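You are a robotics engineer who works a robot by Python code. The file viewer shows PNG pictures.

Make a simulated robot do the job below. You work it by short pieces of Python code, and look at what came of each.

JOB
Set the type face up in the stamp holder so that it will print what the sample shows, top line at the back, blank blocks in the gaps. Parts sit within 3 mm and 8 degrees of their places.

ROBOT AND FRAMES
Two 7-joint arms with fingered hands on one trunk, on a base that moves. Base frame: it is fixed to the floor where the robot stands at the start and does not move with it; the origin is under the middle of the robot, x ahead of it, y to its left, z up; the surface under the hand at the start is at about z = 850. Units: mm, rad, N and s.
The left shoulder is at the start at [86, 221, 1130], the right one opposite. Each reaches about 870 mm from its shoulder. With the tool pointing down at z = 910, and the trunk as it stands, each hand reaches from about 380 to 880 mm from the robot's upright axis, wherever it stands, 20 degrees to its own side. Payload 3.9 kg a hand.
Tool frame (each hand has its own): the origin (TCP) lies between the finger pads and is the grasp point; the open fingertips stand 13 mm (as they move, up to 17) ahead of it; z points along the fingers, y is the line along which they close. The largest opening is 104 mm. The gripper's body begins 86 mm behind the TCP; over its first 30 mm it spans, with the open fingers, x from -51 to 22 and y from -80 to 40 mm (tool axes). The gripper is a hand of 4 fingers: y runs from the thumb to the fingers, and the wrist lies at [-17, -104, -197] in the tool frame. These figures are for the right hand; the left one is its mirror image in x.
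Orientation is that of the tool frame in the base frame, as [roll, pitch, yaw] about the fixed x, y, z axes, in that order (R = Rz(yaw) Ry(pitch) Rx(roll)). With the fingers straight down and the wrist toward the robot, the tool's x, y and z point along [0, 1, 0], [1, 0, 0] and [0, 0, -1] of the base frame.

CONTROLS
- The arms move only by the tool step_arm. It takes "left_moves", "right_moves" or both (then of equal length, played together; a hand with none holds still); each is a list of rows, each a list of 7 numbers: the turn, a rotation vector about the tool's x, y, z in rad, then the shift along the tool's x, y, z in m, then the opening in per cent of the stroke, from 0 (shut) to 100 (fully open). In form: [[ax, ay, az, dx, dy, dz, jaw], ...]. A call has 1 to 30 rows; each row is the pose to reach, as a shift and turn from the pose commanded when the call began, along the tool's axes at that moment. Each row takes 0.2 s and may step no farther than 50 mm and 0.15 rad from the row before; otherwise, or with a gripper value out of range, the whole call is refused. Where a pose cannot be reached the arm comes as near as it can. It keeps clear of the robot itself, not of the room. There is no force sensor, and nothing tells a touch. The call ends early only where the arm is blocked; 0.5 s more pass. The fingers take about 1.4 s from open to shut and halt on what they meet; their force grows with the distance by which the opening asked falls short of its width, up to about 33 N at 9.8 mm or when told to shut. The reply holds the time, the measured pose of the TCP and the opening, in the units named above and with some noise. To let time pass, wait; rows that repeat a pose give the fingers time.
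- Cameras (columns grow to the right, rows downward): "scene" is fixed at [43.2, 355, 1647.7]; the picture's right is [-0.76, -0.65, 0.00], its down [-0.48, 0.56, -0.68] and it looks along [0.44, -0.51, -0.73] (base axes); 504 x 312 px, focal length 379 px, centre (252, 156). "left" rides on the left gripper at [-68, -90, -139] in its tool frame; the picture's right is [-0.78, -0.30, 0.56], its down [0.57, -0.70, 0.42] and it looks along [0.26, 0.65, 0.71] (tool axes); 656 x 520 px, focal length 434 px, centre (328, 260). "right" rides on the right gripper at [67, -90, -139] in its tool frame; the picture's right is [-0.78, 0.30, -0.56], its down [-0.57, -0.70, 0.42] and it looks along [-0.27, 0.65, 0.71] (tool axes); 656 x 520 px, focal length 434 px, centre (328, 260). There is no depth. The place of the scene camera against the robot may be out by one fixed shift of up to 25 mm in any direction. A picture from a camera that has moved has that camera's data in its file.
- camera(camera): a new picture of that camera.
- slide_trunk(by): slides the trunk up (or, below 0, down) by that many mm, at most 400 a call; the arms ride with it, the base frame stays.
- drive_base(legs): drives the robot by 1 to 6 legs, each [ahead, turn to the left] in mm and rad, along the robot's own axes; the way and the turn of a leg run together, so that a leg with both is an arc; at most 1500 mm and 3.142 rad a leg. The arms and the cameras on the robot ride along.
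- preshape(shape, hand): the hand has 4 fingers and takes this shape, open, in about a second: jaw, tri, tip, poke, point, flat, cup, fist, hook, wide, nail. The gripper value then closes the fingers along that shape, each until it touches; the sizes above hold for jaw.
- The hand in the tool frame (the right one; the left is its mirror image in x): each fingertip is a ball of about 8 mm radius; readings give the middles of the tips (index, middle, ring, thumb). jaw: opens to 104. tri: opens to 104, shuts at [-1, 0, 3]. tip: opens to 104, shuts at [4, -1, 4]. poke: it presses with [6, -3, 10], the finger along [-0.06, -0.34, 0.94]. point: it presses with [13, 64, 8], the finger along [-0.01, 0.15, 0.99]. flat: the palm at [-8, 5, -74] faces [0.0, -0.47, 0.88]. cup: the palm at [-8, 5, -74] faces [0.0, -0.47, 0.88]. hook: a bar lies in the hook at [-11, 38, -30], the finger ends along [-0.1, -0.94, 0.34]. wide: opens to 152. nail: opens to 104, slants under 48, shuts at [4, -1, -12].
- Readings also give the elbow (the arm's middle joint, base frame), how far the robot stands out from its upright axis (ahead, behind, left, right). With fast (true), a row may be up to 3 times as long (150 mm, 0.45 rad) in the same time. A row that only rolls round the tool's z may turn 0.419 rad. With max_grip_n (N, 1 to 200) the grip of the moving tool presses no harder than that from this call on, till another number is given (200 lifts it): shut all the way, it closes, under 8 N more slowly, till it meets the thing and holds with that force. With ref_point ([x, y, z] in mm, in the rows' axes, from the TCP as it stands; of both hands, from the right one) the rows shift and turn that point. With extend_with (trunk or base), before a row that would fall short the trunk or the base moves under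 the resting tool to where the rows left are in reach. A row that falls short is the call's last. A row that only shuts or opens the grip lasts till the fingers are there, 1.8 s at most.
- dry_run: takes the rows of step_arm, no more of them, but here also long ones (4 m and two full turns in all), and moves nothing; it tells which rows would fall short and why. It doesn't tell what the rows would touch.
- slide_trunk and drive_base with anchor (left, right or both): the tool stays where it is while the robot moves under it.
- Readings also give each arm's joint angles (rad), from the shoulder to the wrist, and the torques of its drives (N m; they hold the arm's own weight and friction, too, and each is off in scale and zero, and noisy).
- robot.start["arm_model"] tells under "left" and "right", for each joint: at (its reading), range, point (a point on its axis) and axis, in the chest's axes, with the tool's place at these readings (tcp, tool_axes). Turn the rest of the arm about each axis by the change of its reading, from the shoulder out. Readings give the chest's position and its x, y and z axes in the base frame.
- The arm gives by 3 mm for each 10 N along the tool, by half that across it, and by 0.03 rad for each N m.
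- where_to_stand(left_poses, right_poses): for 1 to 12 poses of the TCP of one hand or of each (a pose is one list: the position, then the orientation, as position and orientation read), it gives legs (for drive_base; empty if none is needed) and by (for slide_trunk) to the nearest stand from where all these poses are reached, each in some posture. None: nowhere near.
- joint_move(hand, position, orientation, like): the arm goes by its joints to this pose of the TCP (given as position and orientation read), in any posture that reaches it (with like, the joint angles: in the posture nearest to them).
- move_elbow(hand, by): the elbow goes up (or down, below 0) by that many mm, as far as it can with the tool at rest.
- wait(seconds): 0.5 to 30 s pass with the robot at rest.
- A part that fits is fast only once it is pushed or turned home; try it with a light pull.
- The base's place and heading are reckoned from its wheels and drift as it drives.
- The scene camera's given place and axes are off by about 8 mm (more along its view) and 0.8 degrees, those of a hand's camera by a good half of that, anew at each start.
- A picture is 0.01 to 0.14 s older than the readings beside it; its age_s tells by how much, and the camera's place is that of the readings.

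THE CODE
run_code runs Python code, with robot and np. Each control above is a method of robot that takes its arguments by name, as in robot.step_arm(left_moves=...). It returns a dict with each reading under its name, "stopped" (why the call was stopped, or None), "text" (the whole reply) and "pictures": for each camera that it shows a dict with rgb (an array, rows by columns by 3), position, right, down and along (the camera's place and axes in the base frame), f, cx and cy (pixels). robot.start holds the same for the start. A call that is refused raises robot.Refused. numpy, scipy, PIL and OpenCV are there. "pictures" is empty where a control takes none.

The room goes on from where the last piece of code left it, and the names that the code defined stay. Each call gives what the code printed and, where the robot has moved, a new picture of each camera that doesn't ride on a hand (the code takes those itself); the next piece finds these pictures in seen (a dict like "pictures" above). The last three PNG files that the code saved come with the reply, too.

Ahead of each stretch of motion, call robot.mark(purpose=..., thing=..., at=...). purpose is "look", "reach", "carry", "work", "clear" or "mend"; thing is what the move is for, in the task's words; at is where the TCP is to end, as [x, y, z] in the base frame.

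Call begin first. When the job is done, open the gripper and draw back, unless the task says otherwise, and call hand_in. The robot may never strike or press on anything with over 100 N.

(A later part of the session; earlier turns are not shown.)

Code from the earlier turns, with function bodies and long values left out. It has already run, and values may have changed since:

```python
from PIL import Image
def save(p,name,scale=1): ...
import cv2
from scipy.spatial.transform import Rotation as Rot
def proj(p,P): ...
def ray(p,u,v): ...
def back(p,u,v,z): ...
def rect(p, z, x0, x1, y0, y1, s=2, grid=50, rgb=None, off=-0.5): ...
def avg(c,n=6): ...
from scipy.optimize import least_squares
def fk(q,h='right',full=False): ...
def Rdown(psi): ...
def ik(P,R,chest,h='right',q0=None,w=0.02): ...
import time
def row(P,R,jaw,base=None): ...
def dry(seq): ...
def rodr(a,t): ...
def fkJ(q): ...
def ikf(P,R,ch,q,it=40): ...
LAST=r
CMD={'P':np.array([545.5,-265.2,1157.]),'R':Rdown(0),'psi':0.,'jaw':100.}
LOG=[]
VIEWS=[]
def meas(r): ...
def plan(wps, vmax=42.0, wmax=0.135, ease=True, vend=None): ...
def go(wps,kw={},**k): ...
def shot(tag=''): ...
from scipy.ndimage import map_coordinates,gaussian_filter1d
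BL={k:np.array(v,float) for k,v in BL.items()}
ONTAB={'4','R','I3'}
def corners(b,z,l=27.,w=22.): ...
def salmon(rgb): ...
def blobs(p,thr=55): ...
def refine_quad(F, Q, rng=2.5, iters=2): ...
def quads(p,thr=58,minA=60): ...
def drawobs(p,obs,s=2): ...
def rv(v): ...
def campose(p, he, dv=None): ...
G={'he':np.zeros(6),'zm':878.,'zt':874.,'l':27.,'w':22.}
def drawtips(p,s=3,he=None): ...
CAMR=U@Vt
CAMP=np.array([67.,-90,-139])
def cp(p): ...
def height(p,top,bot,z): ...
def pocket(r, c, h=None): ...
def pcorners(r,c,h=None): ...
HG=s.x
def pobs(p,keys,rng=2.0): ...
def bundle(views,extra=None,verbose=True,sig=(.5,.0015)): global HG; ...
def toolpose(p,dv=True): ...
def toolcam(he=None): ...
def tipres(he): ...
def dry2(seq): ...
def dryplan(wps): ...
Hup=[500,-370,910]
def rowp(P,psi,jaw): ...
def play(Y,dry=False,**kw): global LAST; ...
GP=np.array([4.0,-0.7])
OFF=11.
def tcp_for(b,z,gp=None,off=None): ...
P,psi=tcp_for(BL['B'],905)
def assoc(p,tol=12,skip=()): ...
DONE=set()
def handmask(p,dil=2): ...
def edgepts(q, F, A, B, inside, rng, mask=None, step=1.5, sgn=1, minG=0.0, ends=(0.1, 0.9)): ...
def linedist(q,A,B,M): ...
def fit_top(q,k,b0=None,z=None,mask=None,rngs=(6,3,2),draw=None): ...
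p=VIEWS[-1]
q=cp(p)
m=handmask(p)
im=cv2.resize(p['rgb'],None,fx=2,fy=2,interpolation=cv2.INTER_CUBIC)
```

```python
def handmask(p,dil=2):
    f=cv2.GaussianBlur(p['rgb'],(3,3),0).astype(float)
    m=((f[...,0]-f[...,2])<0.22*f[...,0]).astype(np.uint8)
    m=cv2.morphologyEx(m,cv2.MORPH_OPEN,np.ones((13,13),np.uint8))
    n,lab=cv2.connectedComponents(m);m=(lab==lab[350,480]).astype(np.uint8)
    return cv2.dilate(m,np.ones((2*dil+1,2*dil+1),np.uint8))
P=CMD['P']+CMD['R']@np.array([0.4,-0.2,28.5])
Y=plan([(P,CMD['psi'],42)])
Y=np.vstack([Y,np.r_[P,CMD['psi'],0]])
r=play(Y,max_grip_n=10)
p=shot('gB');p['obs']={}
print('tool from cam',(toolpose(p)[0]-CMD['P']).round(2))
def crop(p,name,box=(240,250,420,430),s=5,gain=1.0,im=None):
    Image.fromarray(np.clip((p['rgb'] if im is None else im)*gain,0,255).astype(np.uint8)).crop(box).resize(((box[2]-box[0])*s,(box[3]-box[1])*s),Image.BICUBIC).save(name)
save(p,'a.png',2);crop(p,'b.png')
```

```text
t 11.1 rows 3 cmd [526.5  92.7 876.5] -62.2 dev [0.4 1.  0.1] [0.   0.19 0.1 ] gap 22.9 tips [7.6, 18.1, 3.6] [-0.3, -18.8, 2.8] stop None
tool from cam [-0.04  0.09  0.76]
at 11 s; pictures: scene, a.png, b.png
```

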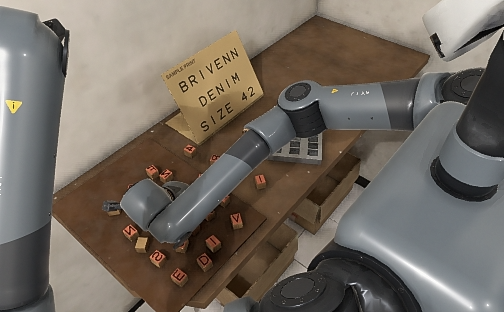

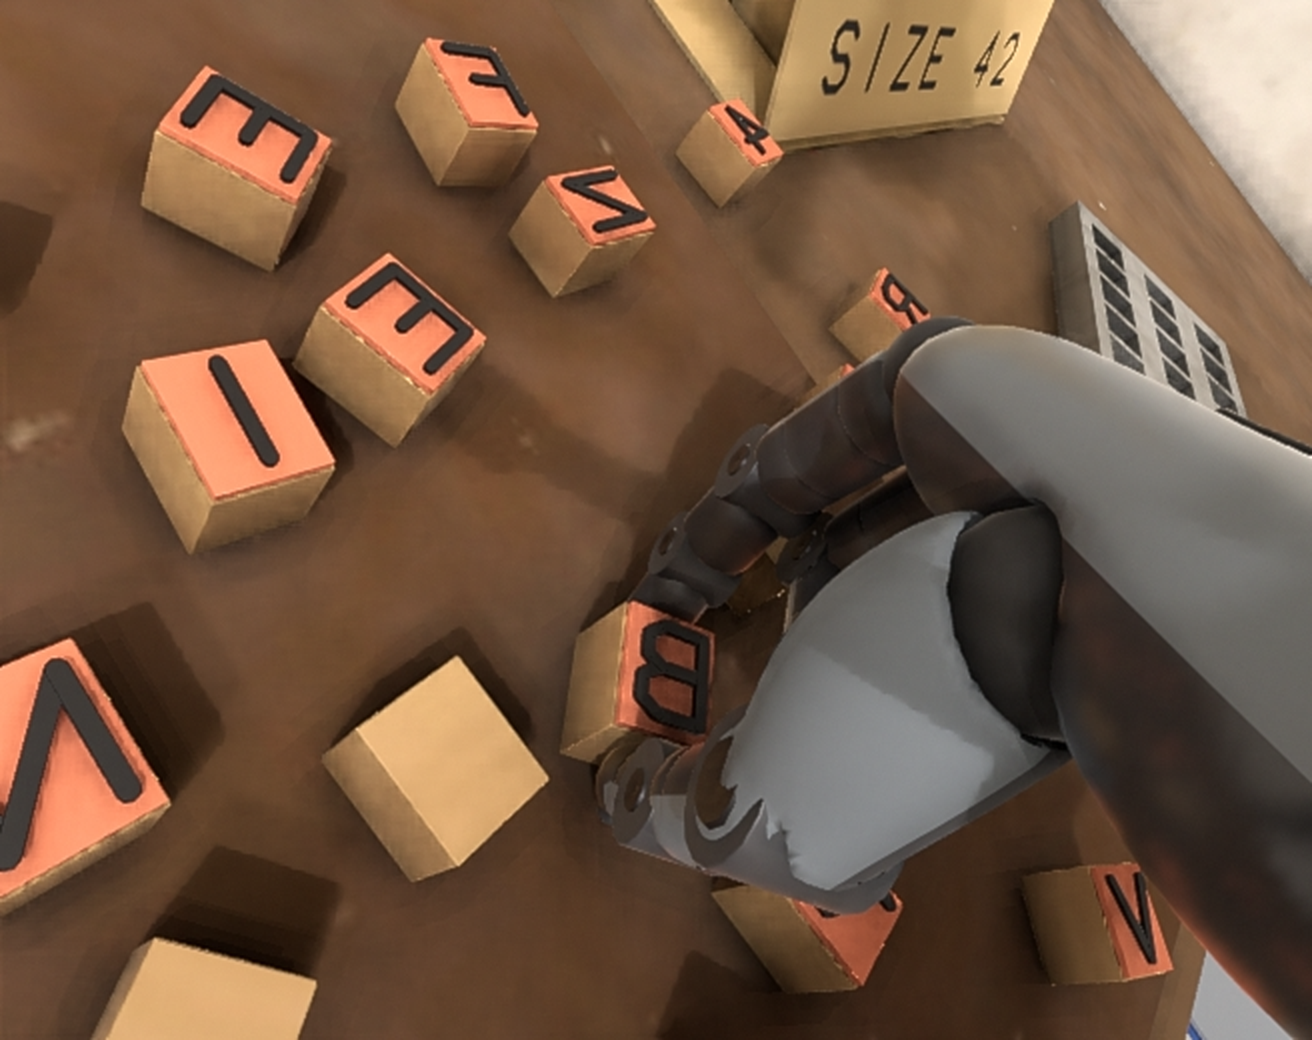

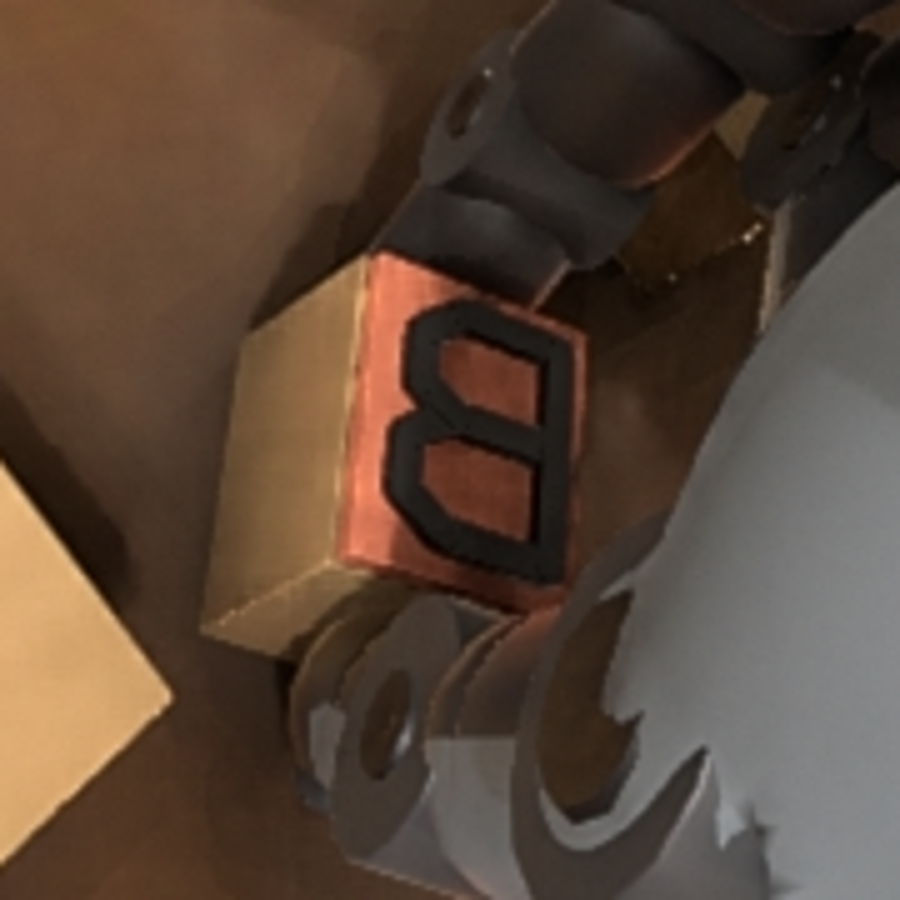

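```python
DIM={'L':26.8,'W':22.,'H':21.5,'d0':1.0}
def Rz(d):
    c,s=np.cos(np.radians(d)),np.sin(np.radians(d));return np.array([[c,-s,0],[s,c,0],[0,0,1.]])
SG=np.array([[1,1],[1,-1],[-1,-1],[-1,1.]]) # back-left, back-right, front-right, front-left
def boxedges(o,R,cam,D,blank=False):
    # o: centre of the printing face (blank: 'd0' above its top). returns list of (A,B,inside,kind)
    T=np.c_[SG*[G['l']/2,G['w']/2],np.zeros(4)]@R.T+o
    U=np.c_[SG*[D['L']/2,D['W']/2],np.full(4,-D['d0'])]@R.T+o
    Bm=np.c_[SG*[D['L']/2,D['W']/2],np.full(4,-D['H'])]@R.T+o
    if blank:T=U
    return T,U,Bm
def boxsel(o,R,cam,D):
    T,U,Bm=boxedges(o,R,cam,D);nrm=[R@np.array(n) for n in [(1,0,0),(0,-1,0),(-1,0,0),(0,1,0)]]
    vis=[nrm[i]@(cam-U[i])/np.linalg.norm(cam-U[i])>0.08 for i in range(4)]
    sel=[('t',i,vis[i]) for i in range(4)]+[('b',i,1) for i in range(4) if vis[i]]+[('v',i,1) for i in range(4) if vis[i]!=vis[i-1]]
    return sel
def seg(e,T,U,Bm):
    k,i,_=e
    return (T[i],T[(i+1)%4]) if k=='t' else (Bm[i],Bm[(i+1)%4]) if k=='b' else (U[i],Bm[i])
def boxmeas(q,o,R,D,blank,rng,mask,skip=()):
    f=q['rgb'].astype(float);Fs=f[...,0]-f[...,1];T,U,Bm=boxedges(o,R,q['position'],D,blank);out=[]
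    for e in boxsel(o,R,q['position'],D):
        if e[:2] in skip: continue
        A,B=seg(e,T,U,Bm)
        if e[0]=='t' and not blank: t,M,w=edgepts(q,Fs,A,B,T.mean(0),rng,mask,minG=4)
        else: t,M,w=edgepts(q,f,A,B,(U.mean(0)+Bm.mean(0))/2,rng,mask,minG=5)
        out.append((e,M))
    return out
def boxres(q,o,R,D,blank,E):
    T,U,Bm=boxedges(o,R,q['position'],D,blank);return [linedist(q,*seg(e,T,U,Bm),M) for e,M in E]
def drawbox(im,sc,q,o,R,D,blank,E=None,org=(0,0)):
    T,U,Bm=boxedges(o,R,q['position'],D,blank)
    for e in boxsel(o,R,q['position'],D):
        a,b=np.round(((proj(q,np.array(seg(e,T,U,Bm)))-org)*sc-.5)*16).astype(int).tolist();cv2.line(im,a,b,(0,255,0),1,cv2.LINE_AA,4)
    for e,M in E or []:
        for m in M: cv2.circle(im,np.round(((m-org)*sc-.5)*16).astype(int).tolist(),16,(0,120,255),-1,cv2.LINE_AA,4)
BL['b2']=np.array([539.8,139.,5.1])
items=[]
for p,ks in [(VIEWS[2],['E1','E2','F','N1','B','P','N3']),(VIEWS[3],['E1','E2','F','N1','I1','B','b2']),(VIEWS[4],['E1','E2','F','N1','I1','b2'])]:
    q=cp(p);m=handmask(p)
    for k in ks:
        b,inl,C=fit_top(q,k,mask=m);items.append([q,m,k,b])
for it in range(2):
    Es=[boxmeas(q,np.r_[b[:2],G['zm']],Rz(b[2]),DIM,k[0]=='b',2.5-it*.7,m) for q,m,k,b in items]
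    def f(x):
        D=dict(L=x[0],W=x[1],H=x[2],d0=1.0);r=[]
        for (q,m,k,b),E,d in zip(items,Es,x[3:].reshape(-1,3)):
            r+=boxres(q,np.r_[b[:2]+d[:2],G['zm']],Rz(b[2]+d[2]),D,k[0]=='b',E)
        return np.concatenate(r)
    s=least_squares(f,np.r_[DIM['L'],DIM['W'],DIM['H'],np.zeros(3*len(items))],loss='cauchy',f_scale=.4,max_nfev=10)
    DIM.update(L=s.x[0],W=s.x[1],H=s.x[2]);print(DIM,np.median(np.abs(s.fun)))
    for i,d in zip(items,s.x[3:].reshape(-1,3)): i[3]=i[3]+d
print(s.x[3:].reshape(-1,3).round(2).tolist())
for (q,m,k,b),E in zip(items,Es):
    print(q['tag'],k,b.round(1),[(e[0]+str(e[1]),round(float(np.median(r)),1)) for (e,M),r in zip(E,boxres(q,np.r_[b[:2],G['zm']],Rz(b[2]),DIM,k[0]=='b',E)) if len(r)>3])
p=VIEWS[4];im=cv2.resize(p['rgb'][:450,:400],None,fx=3,fy=3,interpolation=cv2.INTER_CUBIC)
for (q,m,k,b),E in zip(items,Es):
    if q['tag']=='gB': drawbox(im,3,q,np.r_[b[:2],G['zm']],Rz(b[2]),DIM,k[0]=='b',E)
Image.fromarray(im).save('a.png')
```

```text
{'L': np.float64(27.117634584099196), 'W': np.float64(22.0185854141068), 'H': np.float64(21.834354028353246), 'd0': 1.0} 0.23301729931934295
{'L': np.float64(27.122359190567956), 'W': np.float64(22.013821427648146), 'H': np.float64(21.817848826301546), 'd0': 1.0} 0.21149970524082767
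[[-0.01, 0.01, 0.02], [-0.01, -0.0, -0.01], [0.0, -0.01, 0.05], [-0.0, 0.0, -0.04], [-0.01, 0.01, 0.02], [-0.01, 0.0, 0.0], [-0.0, 0.01, 0.05], [-0.02, 0.02, 0.1], [-0.0, 0.01, -0.02], [-0.02, 0.02, 0.09], [-0.03, -0.01, 0.17], [-0.01, -0.0, 0.05], [-0.0, 0.0, 0.05], [0.0, 0.0, 0.04], [-0.13, -0.05, -0.58], [-0.03, 0.04, -0.08], [0.0, 0.01, 0.34], [-0.01, 0.0, 0.09], [-0.0, 0.0, 0.0], [-0.0, 0.0, -0.0]]
w2 E1 [665.2 107.5  41. ] [('t0', 0.2), ('t1', 0.5), ('t2', -0.1), ('t3', 0.2), ('b2', 0.2), ('b3', 0.1), ('v0', 0.7), ('v2', -0.2)]
w2 E2 [618.   99.5  22.3] [('t0', 0.2), ('t1', -0.1), ('t2', 0.2), ('t3', -0.2), ('b2', 0.0), ('b3', 0.1), ('v0', 0.5), ('v2', -0.2)]
w2 F [677.3  38.   -6.8] [('t0', 1.0), ('t1', -0.1), ('t2', 0.2), ('t3', -0.1), ('b2', -0.1), ('b3', -0.1), ('v0', 0.2), ('v2', -0.1)]
w2 N1 [638.2  24.2  93.7] [('t0', 0.2), ('t1', 0.6), ('t2', 0.0), ('t3', 0.2), ('b0', -0.0), ('b3', 0.0), ('v1', 0.5), ('v3', -0.2)]
w2 B [529.4  94.5 -51.1] [('t0', -0.1), ('t1', -0.9), ('t2', -0.2), ('t3', -0.2), ('b1', 0.0), ('b2', 0.1), ('v1', -0.2), ('v3', 0.1)]
w2 P [473.6  85.3   5.3] [('t0', -0.1), ('t1', -0.8), ('t2', -0.5), ('t3', -0.7), ('b3', 0.1), ('v0', 0.1), ('v3', 0.2)]
w2 N3 [554.7 -29.5  29.8] [('t0', -0.2), ('t1', 1.2), ('t2', -0.3), ('t3', 0.2), ('b3', -0.0), ('v0', 0.1), ('v3', -0.1)]
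hB E1 [665.6 107.9  41.3] [('t0', -0.1), ('t1', 1.7), ('t2', -0.5), ('t3', 0.3), ('b3', -0.2), ('v0', 0.3), ('v3', -0.1)]
hB E2 [617.8  99.7  22.8] [('t0', -0.1), ('t1', 1.4), ('t2', -0.3), ('t3', 0.1), ('b3', 0.0), ('v0', 0.3), ('v3', -0.1)]
hB F [677.8  38.4  -6.7] [('t0', 1.3), ('t1', 1.5), ('t2', 0.5), ('t3', 0.3), ('b2', -0.1), ('b3', -0.0), ('v0', 0.5), ('v2', -0.2)]
hB N1 [638.2  24.3  93.8] [('t0', 0.8), ('t1', 0.2), ('t2', 0.6), ('t3', -0.1), ('b0', 0.1), ('b3', 0.1), ('v1', 0.4), ('v3', 0.1)]
hB I1 [608.2 140.4  -2.8] [('t0', 0.2), ('t1', 0.2), ('t2', 0.1), ('t3', -0.0), ('b2', 0.2), ('b3', 0.6), ('v0', 0.2), ('v2', -0.0)]
hB B [528.4  94.3 -51.1] [('t0', 0.7), ('t1', 0.3), ('t2', 0.1), ('t3', 0.0), ('b2', 0.3), ('b3', 0.2), ('v0', -0.1), ('v2', -0.8)]
hB b2 [539.7 139.    5.1] [('t0', 0.2), ('t1', 0.2), ('t2', 0.2), ('t3', -0.0), ('b3', 0.1), ('v0', 0.3), ('v3', 0.1)]
gB E1 [665.8 108.3  41.6] [('t3', 0.3), ('b3', -0.5), ('v3', -0.2)]
gB E2 [619.1 100.8  23.1] [('t0', -0.1), ('t1', 1.8), ('t2', -0.4), ('t3', 0.2), ('b3', -0.2), ('v0', 0.5), ('v3', -0.1)]
gB F [678.9  39.6  -8.1] [('t0', 0.7), ('t1', 1.4), ('t2', 0.6), ('t3', 0.6), ('b2', -0.5), ('b3', -0.2), ('v0', 0.4), ('v2', -0.2)]
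gB N1 [639.6  25.4  94.2] [('t0', 1.1), ('t1', 0.3), ('t2', 0.8), ('t3', -0.1), ('b0', 0.1), ('b3', 0.1), ('v1', 0.4), ('v3', 0.1)]
gB I1 [609.4 141.4  -2.7] [('t0', 0.6), ('t1', 0.5), ('t2', 0.2), ('t3', 0.0), ('b2', 0.1), ('b3', 0.3), ('v0', 0.4), ('v2', -0.1)]
gB b2 [540.9 139.9   5.1] [('t0', 0.2), ('t1', 0.0), ('t2', 0.2), ('t3', 0.1), ('b3', 0.0), ('v0', -0.0), ('v3', -0.0)]
at 11 s; pictures: a.png
```

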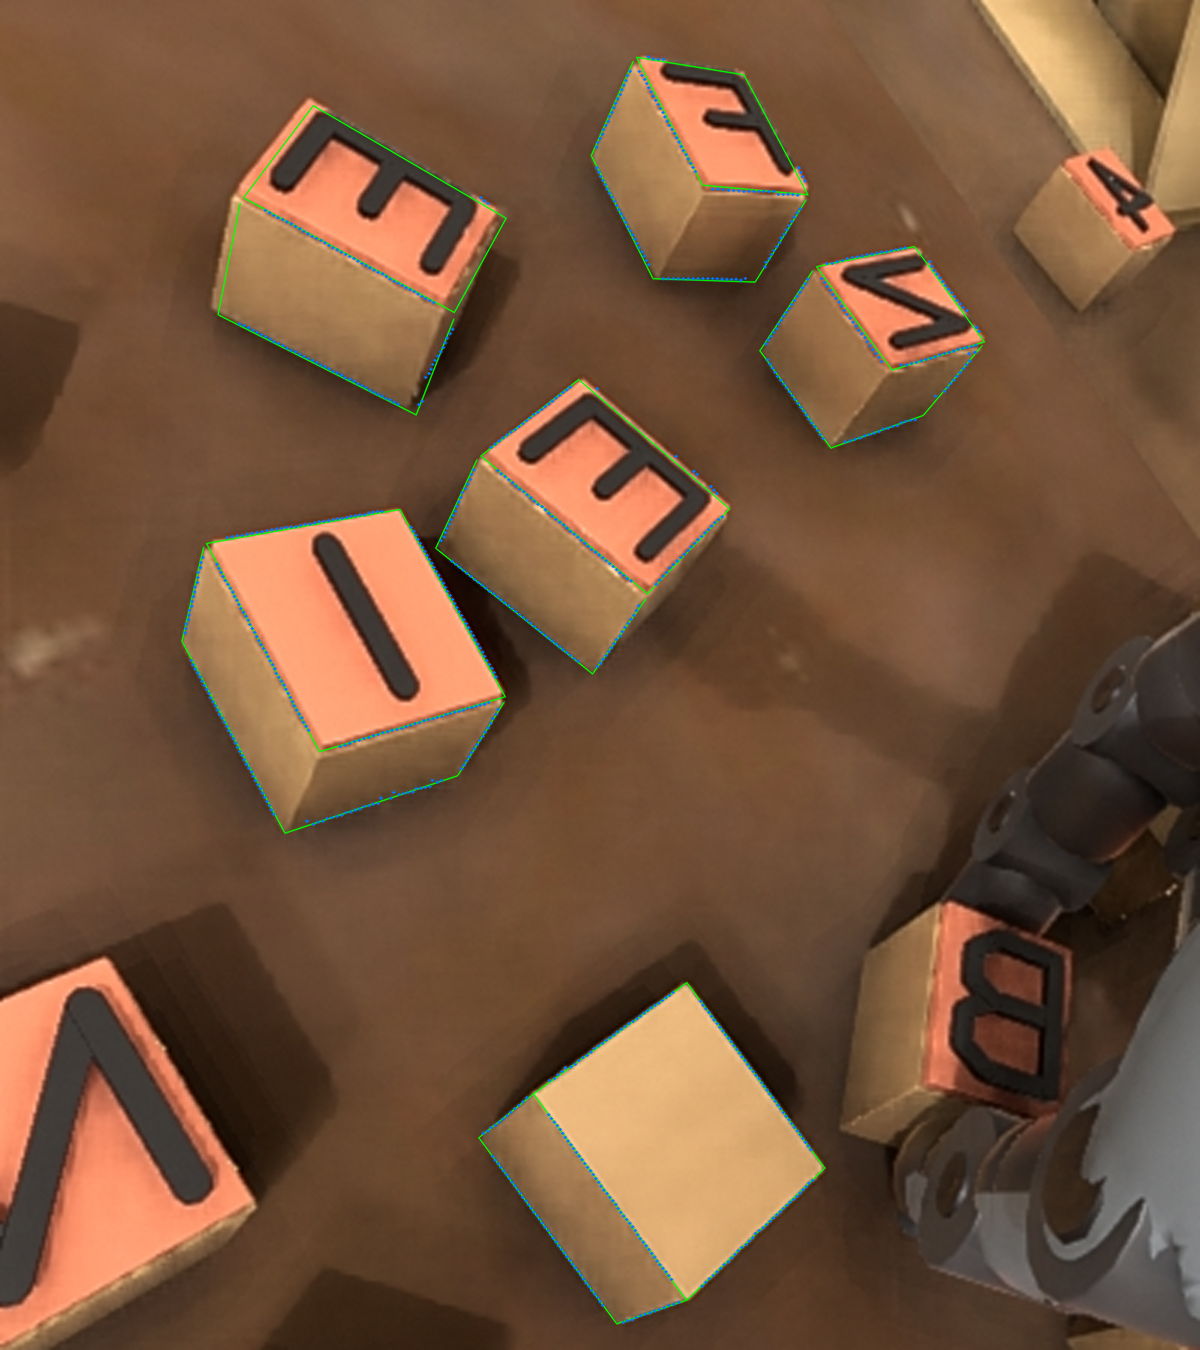

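```python
def prior_pose(p):
    Pk,Rk=toolpose(p,dv=False)
    P=.5*p['Pc']+.25*p['P']+.25*(Pk-np.array([0,0,0.]))
    U,_,Vt=np.linalg.svd(Rk+p['R']+0.5*p['Rc']);return P,U@Vt
def viewcam(p,he=None,dv=None):
    if 'P0' not in p: p['P0'],p['R0']=prior_pose(p)
    P,R=vpose(p,dv);t=toolcam(he)
    return dict(rgb=p['rgb'],tag=p['tag'],f=t['f'],cx=t['cx'],cy=t['cy'],position=P+R@t['position'],right=R@t['right'],down=R@t['down'],along=R@t['along'])
def vpose(p,dv=None):
    if 'P0' not in p: p['P0'],p['R0']=prior_pose(p)
    d=p.get('d',np.zeros(6)) if dv is None else dv
    return p['P0']+d[:3],rv(d[3:])@p['R0']
cp=viewcam
def ztop(k): return G['zt'] if k in ONTAB else G['zm']
def fit_box(q,k,mask,b0=None,rngs=(6,3,1.5)):
    b=np.array(BL[k] if b0 is None else b0,float);bl=k[0]=='b'
    for rng in rngs:
        E=boxmeas(q,np.r_[b[:2],ztop(k)],Rz(b[2]),DIM,bl,rng,mask)
        if sum(len(M) for e,M in E)<30: return b,[],0
        b1=b.copy()
        s=least_squares(lambda x:np.concatenate(boxres(q,np.r_[x[:2],ztop(k)],Rz(x[2]),DIM,bl,E)+[(x-b1)*[.05,.05,.02]]),b,loss='cauchy',f_scale=max(.4,rng/3),max_nfev=12);b=s.x
    rs=boxres(q,np.r_[b[:2],ztop(k)],Rz(b[2]),DIM,bl,E)
    good=[(e,M[np.abs(r)<.8]) for (e,M),r in zip(E,rs) if (np.abs(r)<.8).sum()>=6 and (np.abs(r)<.8).mean()>.6 and not(e[0]=='t' and not e[2] and not bl and k[0]!='I')]
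    return b,good,len(good)
def inview(q,W,mask,m=8):
    if ((W-q['position'])@q['along']).min()<30: return 0
    uv=proj(q,W);ok=(uv[:,0]>m)&(uv[:,0]<656-m)&(uv[:,1]>m)&(uv[:,1]<520-m)
    ok[ok]&=mask[uv[ok,1].astype(int),uv[ok,0].astype(int)]==0
    return ok.mean()
def observe(p,skip=(),verbose=True,rngs=(7,3,1.5)):
    q=viewcam(p);m=p['mask']=handmask(p);p['eo']={};out={}
    for k in BL:
        if k in DONE or k in skip: continue
        if inview(q,corners(BL[k],ztop(k)),m)<.75: continue
        b,E,n=fit_box(q,k,m,rngs=rngs)
        if n>=4: p['eo'][k]=[(e,M[np.linspace(0,len(M)-1,6).round().astype(int)]) for e,M in E];out[k]=b
    if verbose: print(p['tag'],{k:((b-BL[k]).round(1).tolist(),len(p['eo'][k])) for k,b in out.items()})
    return out
BL['b3']=np.array([541.,37,3]);BL['M']=np.array([473.,33,-4]);BL['V']=np.array([404.5,5.5,-34]);BL['I3']=np.array([444.,-128,-42])
t0=time.time()
for p in VIEWS: observe(p,skip=['B'] if p['tag']=='gB' else [])
print(time.time()-t0)
```

```text
start {}
w1 {'F': ([1.0, 0.1, 0.6], 6), 'N1': ([1.0, 0.1, 0.2], 5), 'N3': ([1.0, 0.4, -0.6], 5), '4': ([1.2, 0.0, -0.4], 5), 'R': ([1.0, 0.3, -0.3], 5), 'I3': ([1.7, 0.9, 7.0], 6)}
w2 {'E1': ([-0.7, 0.7, 0.3], 5), 'F': ([-0.8, 0.9, -0.5], 6), 'N1': ([-0.6, 0.8, 0.1], 6), 'E2': ([-0.4, 0.7, -0.2], 6), 'B': ([-0.4, 0.4, 0.1], 5), 'b3': ([1.2, -1.3, 2.7], 8), 'N3': ([-0.3, 0.8, 0.4], 4), 'M': ([1.6, 0.9, -1.7], 4), '4': ([-0.5, 1.0, 0.9], 5), 'I3': ([0.6, 0.2, 7.4], 4)}
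hB {'E1': ([1.1, 1.4, 0.4], 4), 'F': ([1.2, 1.7, -0.5], 6), 'N1': ([0.8, 1.3, 0.3], 5), 'I1': ([0.9, 1.1, -0.1], 8), 'E2': ([0.8, 1.3, 0.3], 4), 'b2': ([1.2, 1.0, 0.0], 7), 'B': ([0.2, 0.8, 0.1], 5), 'b3': ([2.2, -0.9, 1.4], 6), 'V': ([2.1, 1.6, 1.1], 4), '4': ([0.8, 1.6, 1.6], 5)}
gB {'E1': ([1.2, 1.9, 0.1], 4), 'F': ([1.1, 2.3, -2.1], 6), 'N1': ([1.0, 1.7, 0.6], 5), 'I1': ([1.1, 1.4, 0.0], 8), 'E2': ([0.9, 1.8, 0.3], 4), 'b2': ([1.3, 1.3, -0.0], 7), 'V': ([2.5, 2.2, 0.6], 4), '4': ([0.9, 1.9, 1.3], 4)}
8.512959480285645
at 11 s; pictures: none, as the robot has not moved
```

```python
from scipy.sparse import lil_matrix
def edge_local(e,blank):
    # returns for both ends: sx,sy,level (0 plate top,1 body top,2 bottom)
    k,i,_=e;j=(i+1)%4
    if k=='t': lv=1 if blank else 0;return [*SG[i],lv],[*SG[j],lv]
    if k=='b': return [*SG[i],2],[*SG[j],2]
    return [*SG[i],1],[*SG[i],2]
def pedges(p,keys,rng=2.0,mask=None,minG=6):
    q=viewcam(p);F=-cv2.cvtColor(p['rgb'],cv2.COLOR_RGB2GRAY).astype(float);out={}
    for k in keys:
        C=pcorners(*k);E=[]
        for i in range(4):
            t,M,w=edgepts(q,F,C[i],C[(i+1)%4],C.mean(0),rng,mask,minG=minG,ends=(.12,.88))
            if len(M)>=6:
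                r=linedist(q,C[i],C[(i+1)%4],M);ok=np.abs(r-np.median(r))<.7
                if ok.sum()>=6 and ok.mean()>.6: M=M[ok];E.append((i,M[np.linspace(0,len(M)-1,6).round().astype(int)]))
        if E: out[k]=E
    return out
def bundle2(views,free_glob=True,free_blocks=True,verbose=True,sig=(.45,.0015),nfev=8):
    global HG
    ks=sorted({k for p in views for k in p.get('eo',{})});nb=len(ks);nv=len(views)
    vi=[];oi=[];LA=[];LB=[];UV=[];pvi=[];PK=[];PA=[];PB=[];PUV=[]
    for j,p in enumerate(views):
        vpose(p)
        for k,E in p.get('eo',{}).items():
            for e,M in E:
                a,b=edge_local(e,k[0]=='b')
                for m in M: vi.append(j);oi.append(ks.index(k));LA.append(a);LB.append(b);UV.append(m)
        for k,E in p.get('pe',{}).items():
            for i,M in E:
                for m in M: pvi.append(j);PK.append(k);PA.append(SG[i]);PB.append(SG[(i+1)%4]);PUV.append(m)
    vi,oi,pvi=[np.array(a,int) for a in (vi,oi,pvi)];LA=np.array(LA).reshape(-1,3);LB=np.array(LB).reshape(-1,3);UV=np.array(UV).reshape(-1,2)
    PK,PA,PB,PUV=[np.array(a,float).reshape(-1,2) for a in (PK,PA,PB,PUV)]
    tab=np.array([k in ONTAB for k in ks],bool)
    g0=np.r_[G['he'],G['zm'],G['zt'],G['l'],G['w'],DIM['L'],DIM['W'],DIM['H'],HG];ng=len(g0)
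    x0=np.r_[g0,np.concatenate([BL[k] for k in ks]+[np.zeros(0)]),np.concatenate([p.get('d',np.zeros(6)) for p in views])]
    free=np.r_[np.full(ng,free_glob),np.full(3*nb,free_blocks),np.ones(6*nv,bool)].astype(bool)
    P0=np.array([p['P0'] for p in views]);R0_=np.array([p['R0'] for p in views]);sg=np.repeat(sig,3)
    def f(xf):
        x=x0.copy();x[free]=xf
        he=x[:6];zm,zt,l,w,L,W,H=x[6:13];h=x[13:21];B=x[ng:ng+3*nb].reshape(-1,3);D=x[ng+3*nb:].reshape(-1,6)
        Rv=Rot.from_rotvec(D[:,3:]).as_matrix()@R0_;A0=CAMR@rv(he[3:]);Cc=P0+D[:,:3]+Rv@(CAMP+CAMR@he[:3]);Ac=Rv@A0
        def pr(X,v):
            c=np.einsum('ni,nij->nj',X-Cc[v],Ac[v]);return c[:,:2]/c[:,2:]*433.9+[328,260]
        def dist(a,b,m):
            d=b-a;d/=np.linalg.norm(d,axis=1)[:,None];return (m-a)[:,0]*d[:,1]-(m-a)[:,1]*d[:,0]
        r=[]
        if len(vi):
            c,s=np.cos(np.radians(B[oi,2])),np.sin(np.radians(B[oi,2]));z=np.where(tab[oi],zt,zm)
            def wp(Lc):
                lv=Lc[:,2].astype(int);u=Lc[:,0]*np.array([l,L,L])[lv]/2;v=Lc[:,1]*np.array([w,W,W])[lv]/2
                return np.c_[B[oi,0]+c*u-s*v,B[oi,1]+s*u+c*v,z-np.array([0,DIM['d0'],H])[lv]]
            r.append(dist(pr(wp(LA),vi),pr(wp(LB),vi),UV)/.6)
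        if len(pvi):
            c,s=np.cos(np.radians(h[2])),np.sin(np.radians(h[2]))
            def hp(S):
                u=(1-PK[:,0])*h[5]+S[:,0]*h[6]/2;v=(3-PK[:,1])*h[4]+S[:,1]*h[7]/2
                return np.c_[h[0]+c*u-s*v,h[1]+s*u+c*v,np.full(len(u),h[3])]
            r.append(dist(pr(hp(PA),pvi),pr(hp(PB),pvi),PUV)/.6)
        r.append((D/sg).ravel());r.append(he/np.r_[3,3,4,.007,.007,.007]);r.append(tipres(he));r.append((x-x0)[6:ng+3*nb]*.02)
        return np.concatenate(r)
    s=least_squares(f,x0[free],loss='soft_l1',f_scale=1.5,x_scale='jac',max_nfev=nfev)
    x=x0.copy();x[free]=s.x;sd=np.zeros_like(x);sd[free]=np.sqrt(np.diag(np.linalg.pinv(s.jac.T@s.jac)))
    G.update(he=x[:6],zm=x[6],zt=x[7],l=x[8],w=x[9]);DIM.update(L=x[10],W=x[11],H=x[12]);HG=x[13:21]
    for k,b in zip(ks,x[ng:ng+3*nb].reshape(-1,3)): BL[k]=b
    for p,d,e in zip(views,x[ng+3*nb:].reshape(-1,6),sd[ng+3*nb:].reshape(-1,6)): p['d']=d;p['sd']=e
    if verbose:
        if free_glob:
            print('rms',np.sqrt(np.mean(s.fun**2)).round(2),'he',x[:3].round(2),np.degrees(x[3:6]).round(2),'sd',sd[:3].round(2),np.degrees(sd[3:6]).round(2))
            print('zm zt l w L W H',x[6:13].round(2),sd[6:8].round(2));print('holder',HG.round(2),sd[13:21].round(2))
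        for p in views[-(verbose if verbose is not True else 99):]:
            P,R=vpose(p);print(p['tag'],'vs cmd',(P-p['Pc']).round(2),np.degrees(Rot.from_matrix(R@p['Rc'].T).as_rotvec()).round(2),'vs tcp',(P-p['P']).round(1),'vs cam',(P-toolpose(p,False)[0]).round(1),'sd',p['sd'][:3].round(2))
for p in VIEWS[:3]: p['pe']=pedges(p,list(p['pk']),3)
bundle2(VIEWS)
for p in VIEWS: observe(p,skip=['B'] if p['tag']=='gB' else [],verbose=False,rngs=(3,1.5))
for p in VIEWS[:3]: p['pe']=pedges(p,list(p['pk']),2)
bundle2(VIEWS);print({k:v.round(1).tolist() for k,v in BL.items()})
```

```text
rms 1.04 he [-1.13 -1.94 -3.03] [-0.13 -0.27 -0.16] sd [0.78 1.1  2.04] [0.15 0.11 0.15]
zm zt l w L W H [880.38 870.86  26.74  22.09  27.03  22.01  21.93] [1.77 1.78]
holder [ 483.03 -335.13   33.08  869.47   26.98   50.08   28.23   23.07] [1.48 1.24 0.22 1.91 0.07 0.27 0.11 0.12]
start vs cmd [-0.32  0.1  -0.42] [-0.01  0.1   0.  ] vs tcp [-0.8  0.5  0.6] vs cam [ 1.  -0.6 -0.6] sd [0.42 0.41 0.46]
w1 vs cmd [-0.81 -0.32  0.04] [-0.02  0.3   0.07] vs tcp [ 0.5 -0.5 -0.1] vs cam [-0.   1.1 -0.3] sd [0.37 0.36 0.32]
w2 vs cmd [-0.23 -0.41 -0.19] [-0.08 -0.2  -0.08] vs tcp [0.5 0.5 0.5] vs cam [0.3 0.2 0.5] sd [0.34 0.3  0.3 ]
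hB vs cmd [-0.26 -0.8   0.51] [-0.07  0.23 -0.11] vs tcp [-1.5 -0.1  0.5] vs cam [ 1.   0.3 -1.1] sd [0.37 0.38 0.28]
gB vs cmd [-0.42 -0.57  0.42] [-0.05  0.16 -0.06] vs tcp [-0.8 -1.5  0.3] vs cam [-0.4 -0.7 -0.3] sd [0.37 0.39 0.3 ]
rms 0.39 he [-1.49 -0.61 -3.53] [ 0.5  -0.26 -0.15] sd [0.77 1.06 2.03] [0.15 0.1  0.15]
zm zt l w L W H [881.05 872.11  26.65  21.84  26.88  21.84  21.58] [1.71 1.72]
holder [ 486.88 -333.71   33.42  870.19   26.96   49.83   28.14   23.09] [1.54 1.17 0.22 1.82 0.07 0.25 0.11 0.12]
start vs cmd [-0.11  0.06 -0.23] [-0.01  0.06  0.05] vs tcp [-0.6  0.5  0.8] vs cam [ 1.2 -0.6 -0.4] sd [0.41 0.4  0.43]
w1 vs cmd [-0.54 -0.37 -0.03] [-0.09  0.24  0.1 ] vs tcp [ 0.8 -0.6 -0.1] vs cam [ 0.3  1.1 -0.3] sd [0.34 0.37 0.33]
w2 vs cmd [-0.09  0.15  0.21] [-0.09 -0.25 -0.05] vs tcp [0.6 1.1 0.9] vs cam [0.4 0.8 0.9] sd [0.34 0.31 0.32]
hB vs cmd [-0.03 -0.39  0.15] [0.07 0.15 0.01] vs tcp [-1.3  0.3  0.1] vs cam [ 1.2  0.7 -1.5] sd [0.31 0.32 0.29]
gB vs cmd [ 0.1  -0.12  0.15] [0.07 0.17 0.07] vs tcp [-0.3 -1.1  0. ] vs cam [ 0.1 -0.2 -0.6] sd [0.3  0.33 0.31]
{'Z': [658.0, 175.0, 52.0], 'E1': [667.1, 109.6, 41.3], 'F': [680.0, 40.0, -6.0], 'N1': [640.5, 25.9, 94.0], 'I1': [609.5, 141.8, -2.5], 'E2': [619.4, 101.3, 23.0], 'N2': [568.0, 188.0, 0.0], 'b1': [520.0, 188.0, -52.0], 'b2': [541.4, 140.3, 5.2], 'B': [530.5, 95.9, -50.9], 'b3': [544.1, 36.4, 5.0], 'N3': [556.8, -28.4, 29.4], 'S': [470.0, 185.0, 2.0], '2': [462.0, 125.0, 125.0], 'P': [473.7, 85.3, 5.5], 'M': [476.1, 34.5, -5.6], '7': [478.0, -27.0, 4.0], 'E3': [402.0, 182.0, 182.0], 'D': [387.0, 122.0, 173.0], 'I2': [405.0, 75.0, -2.0], 'V': [408.8, 7.7, -32.8], '4': [668.3, -81.4, 9.7], 'R': [586.8, -103.7, 21.8], 'I3': [447.4, -126.5, -34.6]}
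at 11 s; pictures: none, as the robot has not moved
```

```python
def hand_R(a):
    # a: yaw of the block's long axis from tool y (deg, as seen from above), tilt about its long axis, tilt about its short axis
    base=np.array([[0,1,0],[1,0,0],[0,0,-1.]]).T.T  # tool<-world at psi 0
    return base@Rz(a[0])@rv(np.radians([a[1],a[2],0]))
def tcam(p):
    q=toolcam();q['rgb']=p['rgb'];return q
def fit_held(p,x0,sig,blank,name=None,rngs=(5,2.5,1.5),xp=None,usemask=False):
    # x: centre of the printing face in the tool frame, then yaw, tilt, tilt
    q=tcam(p);x=np.array(x0,float);xp=x.copy() if xp is None else xp
    m=np.zeros((520,656),np.uint8);cv2.fillPoly(m,[np.array([[298,384],[306,375],[322,367],[345,371],[352,370],[366,354],[378,340],[420,340],[420,430],[298,430]],np.int32)],1)
    for rng in rngs:
        E=boxmeas(q,x[:3],hand_R(x[3:]),DIM,blank,rng,m,skip=[] if blank else [('t',1)])
        s=least_squares(lambda y:np.concatenate(boxres(q,y[:3],hand_R(y[3:]),DIM,blank,E)+[(y-xp)/sig*1.0]),x,loss='cauchy',f_scale=max(.4,rng/3),max_nfev=15);x=s.x
    rs=boxres(q,x[:3],hand_R(x[3:]),DIM,blank,E)
    info=[(e[0]+str(e[1]),len(r),round(float(np.median(r)),1)) for (e,M),r in zip(E,rs) if len(r)>2]
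    if name:
        box=(250,270,400,410);sc=6;im=cv2.resize(p['rgb'][box[1]:box[3],box[0]:box[2]],None,fx=sc,fy=sc,interpolation=cv2.INTER_CUBIC)
        drawbox(im,sc,q,x[:3],hand_R(x[3:]),DIM,blank,E,org=box[:2]);Image.fromarray(im).save(name)
    return x,info
p=VIEWS[-1];Pt,Rt=vpose(p);o=Rt.T@(np.r_[BL['B'][:2],G['zm']]-Pt);x0=np.r_[o,BL['B'][2]-CMD['psi'],0,0];print(x0.round(2))
for sig in [[5,5,.05,10,.05,.05],[5,5,.05,10,3,3],[5,5,3,10,3,3]]:
    x,info=fit_held(p,x0,np.array(sig),False,'a.png');print(x.round(2),info)
```

```text
[ 4.99 -1.06 -4.41 11.26  0.    0.  ]
[ 4.59e+00  1.01e+00 -4.41e+00  1.55e+01 -0.00e+00  1.00e-02] [('t0', 24, 0.0), ('t2', 14, -0.7), ('t3', 33, -0.0), ('b2', 10, 1.3), ('b3', 31, 0.1), ('v0', 15, 0.5)]
[ 4.62  1.1  -4.41 14.98 -0.02  1.78] [('t0', 24, 0.4), ('t2', 13, 0.0), ('t3', 32, -0.0), ('b2', 10, 0.4), ('b3', 31, 0.1), ('v0', 16, 0.2)]
[ 5.11  0.32 -5.67 14.76 -0.27  1.9 ] [('t0', 24, 0.1), ('t2', 13, -0.1), ('t3', 33, -0.0), ('b2', 10, -0.0), ('b3', 31, 0.1), ('v0', 16, 0.3)]
at 11 s; pictures: a.png
```

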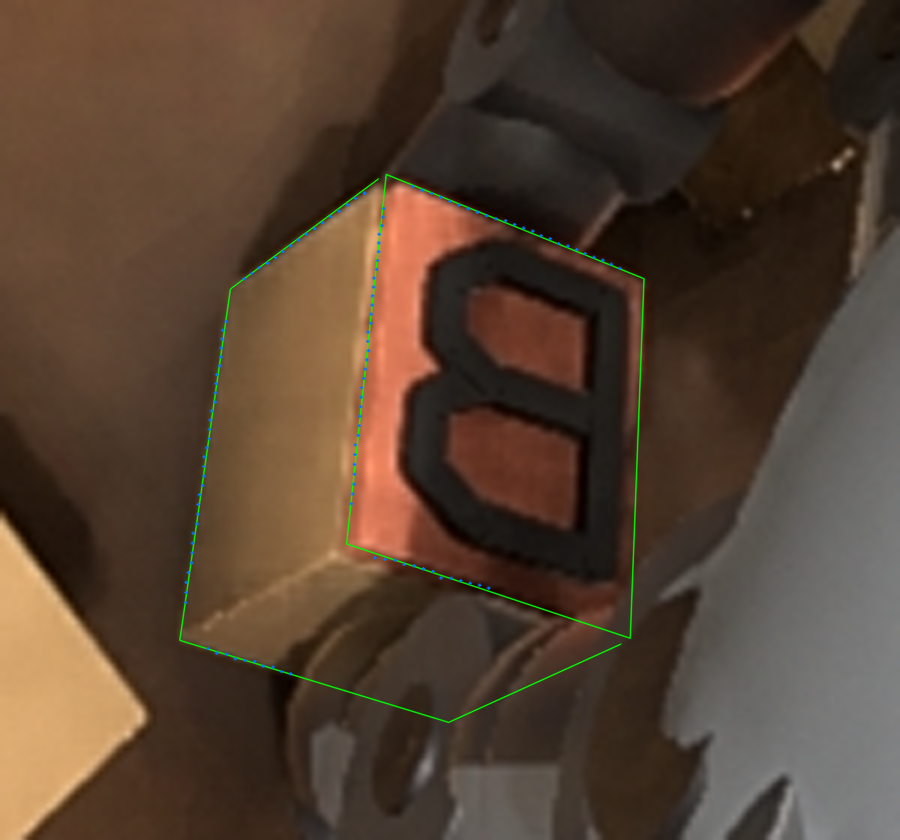

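```python
HELD=x.copy()
def bottom_tool(x): return x[:3]+hand_R(x[3:])@np.array([0,0,-DIM['H']])
def place_pose(key,x,h):
    # commanded pose that puts the block's foot h mm over the rim of the pocket
    pk=pocket(*key);psi=pk[2]-x[3];return np.r_[pk[:2],HG[3]+h]-Rdown(psi)@bottom_tool(x),psi
P,psi=place_pose((0,6),HELD,8);print(P,psi)
robot.mark(purpose='carry',thing='type block B',at=[float(P[0]),float(P[1]),float(P[2]-14)])
P0=CMD['P'];a0=CMD['psi'];d=(P-P0)*[1,1,0];d/=np.linalg.norm(d)
r=go([(P0+[0,0,24],a0,0),(np.r_[(P0+d*50)[:2],922],a0+6,0),(np.r_[(P-d*60)[:2],922],psi-5,0),(P+[0,0,12],psi,0),(P,psi,0)])
p=shot('pB');save(p,'a.png',2)
x,info=fit_held(p,HELD,np.array([5,5,3,10,3,3]),False,'b.png');print(x.round(2),info)
```

```text
[ 574.87961991 -378.23509413  894.07907507] 18.66269691407844
t 14.9 rows 16 cmd [ 574.9 -378.2  894.1] 18.7 dev [-1.5 -0.1 -0.9] [0.04 0.23 0.14] gap 22.9 tips [7.6, 18.1, 3.6] [0.4, -18.8, 2.2] stop None
[ 5.81  0.59 -4.89 12.89 -0.27  1.95] [('t0', 24, 0.2), ('t2', 16, 0.0), ('t3', 32, -0.0), ('b2', 9, -0.1), ('b3', 31, 0.1), ('v0', 16, 0.5)]
at 15 s; pictures: scene, a.png, b.png
```

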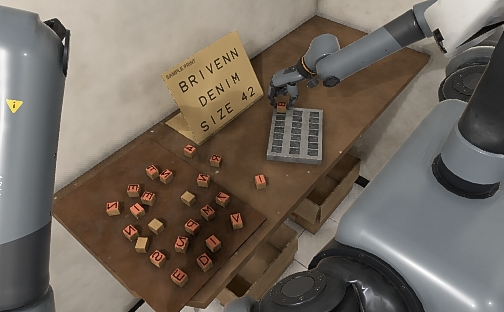

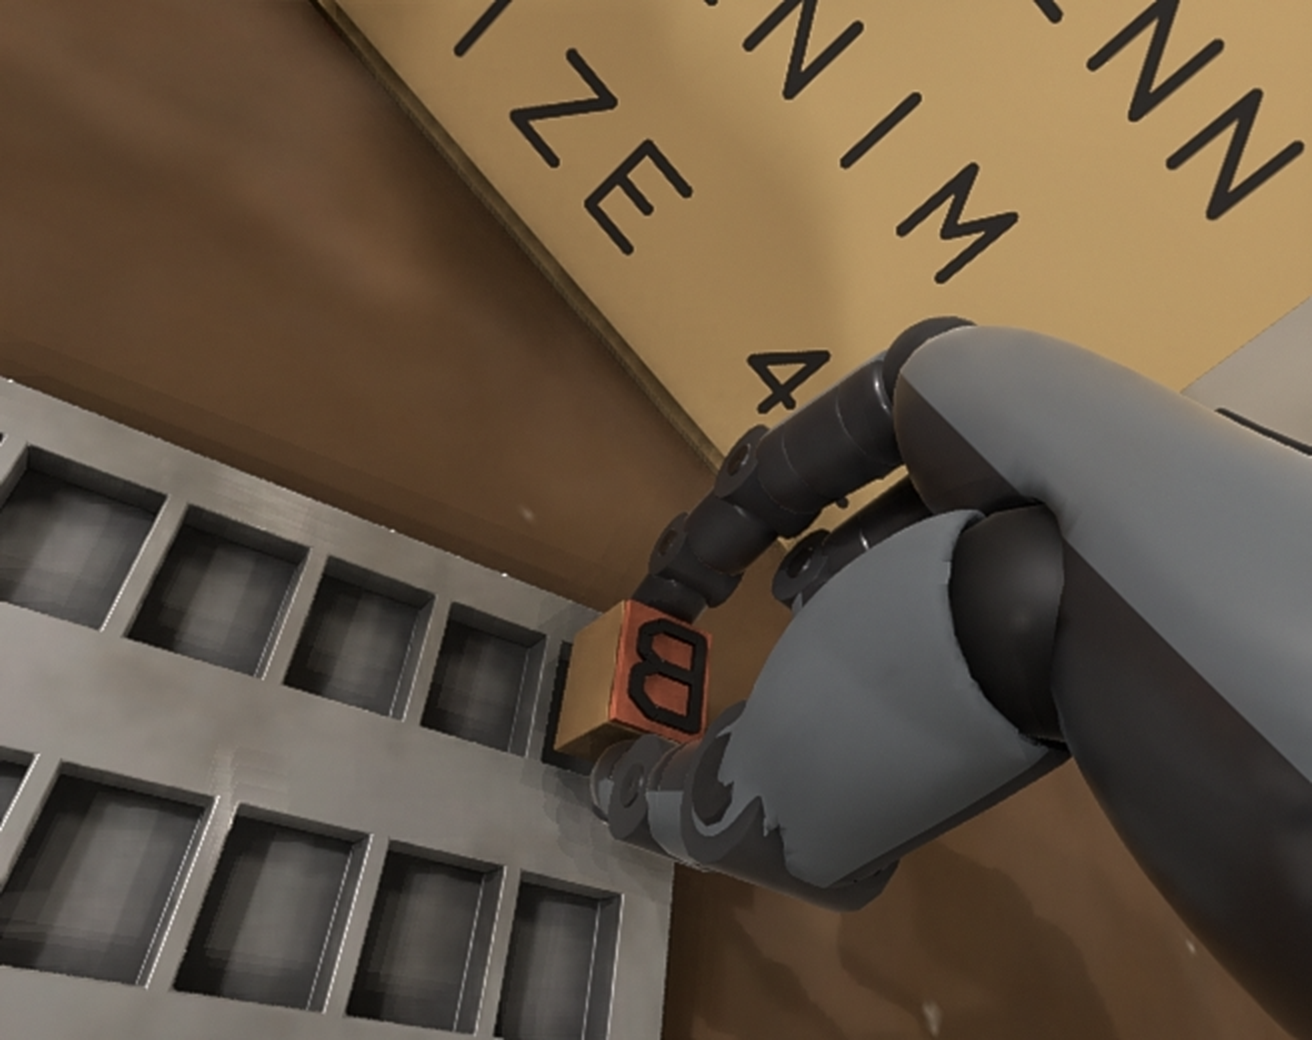

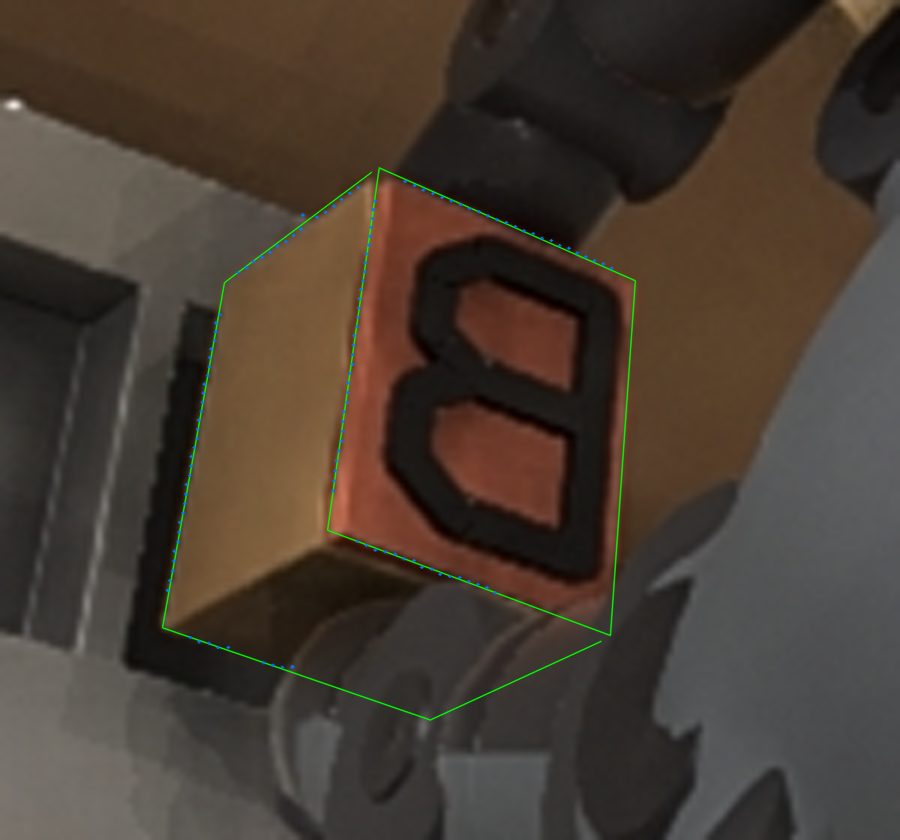

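```python
MASKC=np.zeros((520,656),np.uint8)
cv2.fillPoly(MASKC,[np.array([[656,220],[610,198],[500,155],[455,152],[430,170],[370,205],[350,240],[322,265],[312,294],[280,316],[273,380],[290,392],[290,410],[310,430],[360,443],[425,462],[450,448],[530,390],[560,460],[630,520],[656,520]],np.int32)],1)
ALLK=[(r,c) for r in range(3) for c in range(7)]
FILLED={}
def holdermask(p):
    m=MASKC.copy();q=viewcam(p)
    for k in FILLED:
        b=pocket(*k);W=np.vstack([corners(b,HG[3],30,25),corners(b,HG[3]+15,30,25)])
        if ((W-q['position'])@q['along']).min()>20: cv2.fillConvexPoly(m,cv2.convexHull(np.round(proj(q,W)).astype(np.int32)),1)
    return m
def drawholder(p,name,sc=2):
    q=viewcam(p);im=cv2.resize(np.clip(p['rgb']*1.3,0,255).astype(np.uint8),None,fx=sc,fy=sc,interpolation=cv2.INTER_CUBIC)
    for k in ALLK:
        C=pcorners(*k)
        if ((C-q['position'])@q['along']).min()>20: cv2.polylines(im,[np.round((proj(q,C)*sc-.5)*16).astype(np.int32)],True,(0,255,0),1,cv2.LINE_AA,4)
    for k,E in p.get('pe',{}).items():
        for i,M in E:
            for m in M: cv2.circle(im,np.round((m*sc-.5)*16).astype(int).tolist(),24,(255,60,60),-1,cv2.LINE_AA,4)
    Image.fromarray(im).save(name);return im
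p=VIEWS[-1];p['eo']={}
def vis_keys(p,m):
    q=viewcam(p);return [k for k in ALLK if k not in FILLED and inview(q,pcorners(*k),m)>=.5]
m=holdermask(p)
for rng in (8,3,2):
    p['pe']=pedges(p,vis_keys(p,m),rng,m,minG=3);bundle2(VIEWS,verbose=(rng==2))
im=drawholder(p,'a.png',3);Image.fromarray(im[600:,:1150]).save('a.png')
q=viewcam(p)
for k,E in p['pe'].items():
    C=pcorners(*k);print(k,[(i,round(float(np.mean(linedist(q,C[i],C[(i+1)%4],M))),2)) for i,M in E])
```

```text
rms 0.41 he [-1.52 -0.55 -2.88] [ 0.49 -0.26 -0.21] sd [0.75 0.98 1.89] [0.1  0.09 0.12]
zm zt l w L W H [880.67 871.74  26.63  21.83  26.86  21.82  21.57] [1.62 1.63]
holder [ 487.26 -333.95   33.52  869.89   26.92   49.82   28.28   23.19] [1.12 0.92 0.16 1.69 0.06 0.12 0.07 0.06]
start vs cmd [-0.06  0.17 -0.19] [0.01 0.05 0.08] vs tcp [-0.6  0.6  0.8] vs cam [ 1.3 -0.5 -0.3] sd [0.37 0.37 0.41]
w1 vs cmd [-0.6  -0.45 -0.  ] [-0.06  0.23  0.13] vs tcp [ 0.7 -0.6 -0.1] vs cam [ 0.2  1.  -0.3] sd [0.3  0.35 0.31]
w2 vs cmd [-0.18  0.13  0.2 ] [-0.08 -0.26 -0.04] vs tcp [0.5 1.  0.9] vs cam [0.3 0.7 0.9] sd [0.32 0.3  0.3 ]
hB vs cmd [-0.03 -0.43  0.16] [0.07 0.13 0.02] vs tcp [-1.3  0.2  0.2] vs cam [ 1.2  0.7 -1.5] sd [0.3  0.32 0.28]
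gB vs cmd [ 0.08 -0.16  0.18] [0.06 0.14 0.07] vs tcp [-0.3 -1.1  0.1] vs cam [ 0.1 -0.3 -0.6] sd [0.3  0.33 0.29]
pB vs cmd [-0.83  0.11 -0.07] [-0.12  0.2   0.03] vs tcp [0.6 0.2 0.8] vs cam [ 0.4 -0.5 -1.1] sd [0.4  0.39 0.35]
(0, 2) [(0, 0.04), (1, 0.03), (2, 0.09), (3, 0.4)]
(0, 3) [(0, 0.07), (1, 0.12), (2, -0.01), (3, 0.46)]
(0, 4) [(0, 0.05), (1, 0.05), (2, 0.03), (3, -0.03)]
(0, 5) [(0, 0.08), (1, -0.1), (2, 0.17), (3, -0.03)]
(1, 3) [(0, 0.12), (1, 0.06), (2, -0.12), (3, -1.29)]
(1, 4) [(0, 0.05), (1, -0.01), (2, 0.03), (3, 0.04)]
(1, 5) [(0, 0.1), (1, 0.02), (2, 0.21), (3, 0.2)]
(1, 6) [(0, -0.09), (1, 0.02), (3, 0.15)]
at 15 s; pictures: a.png
```

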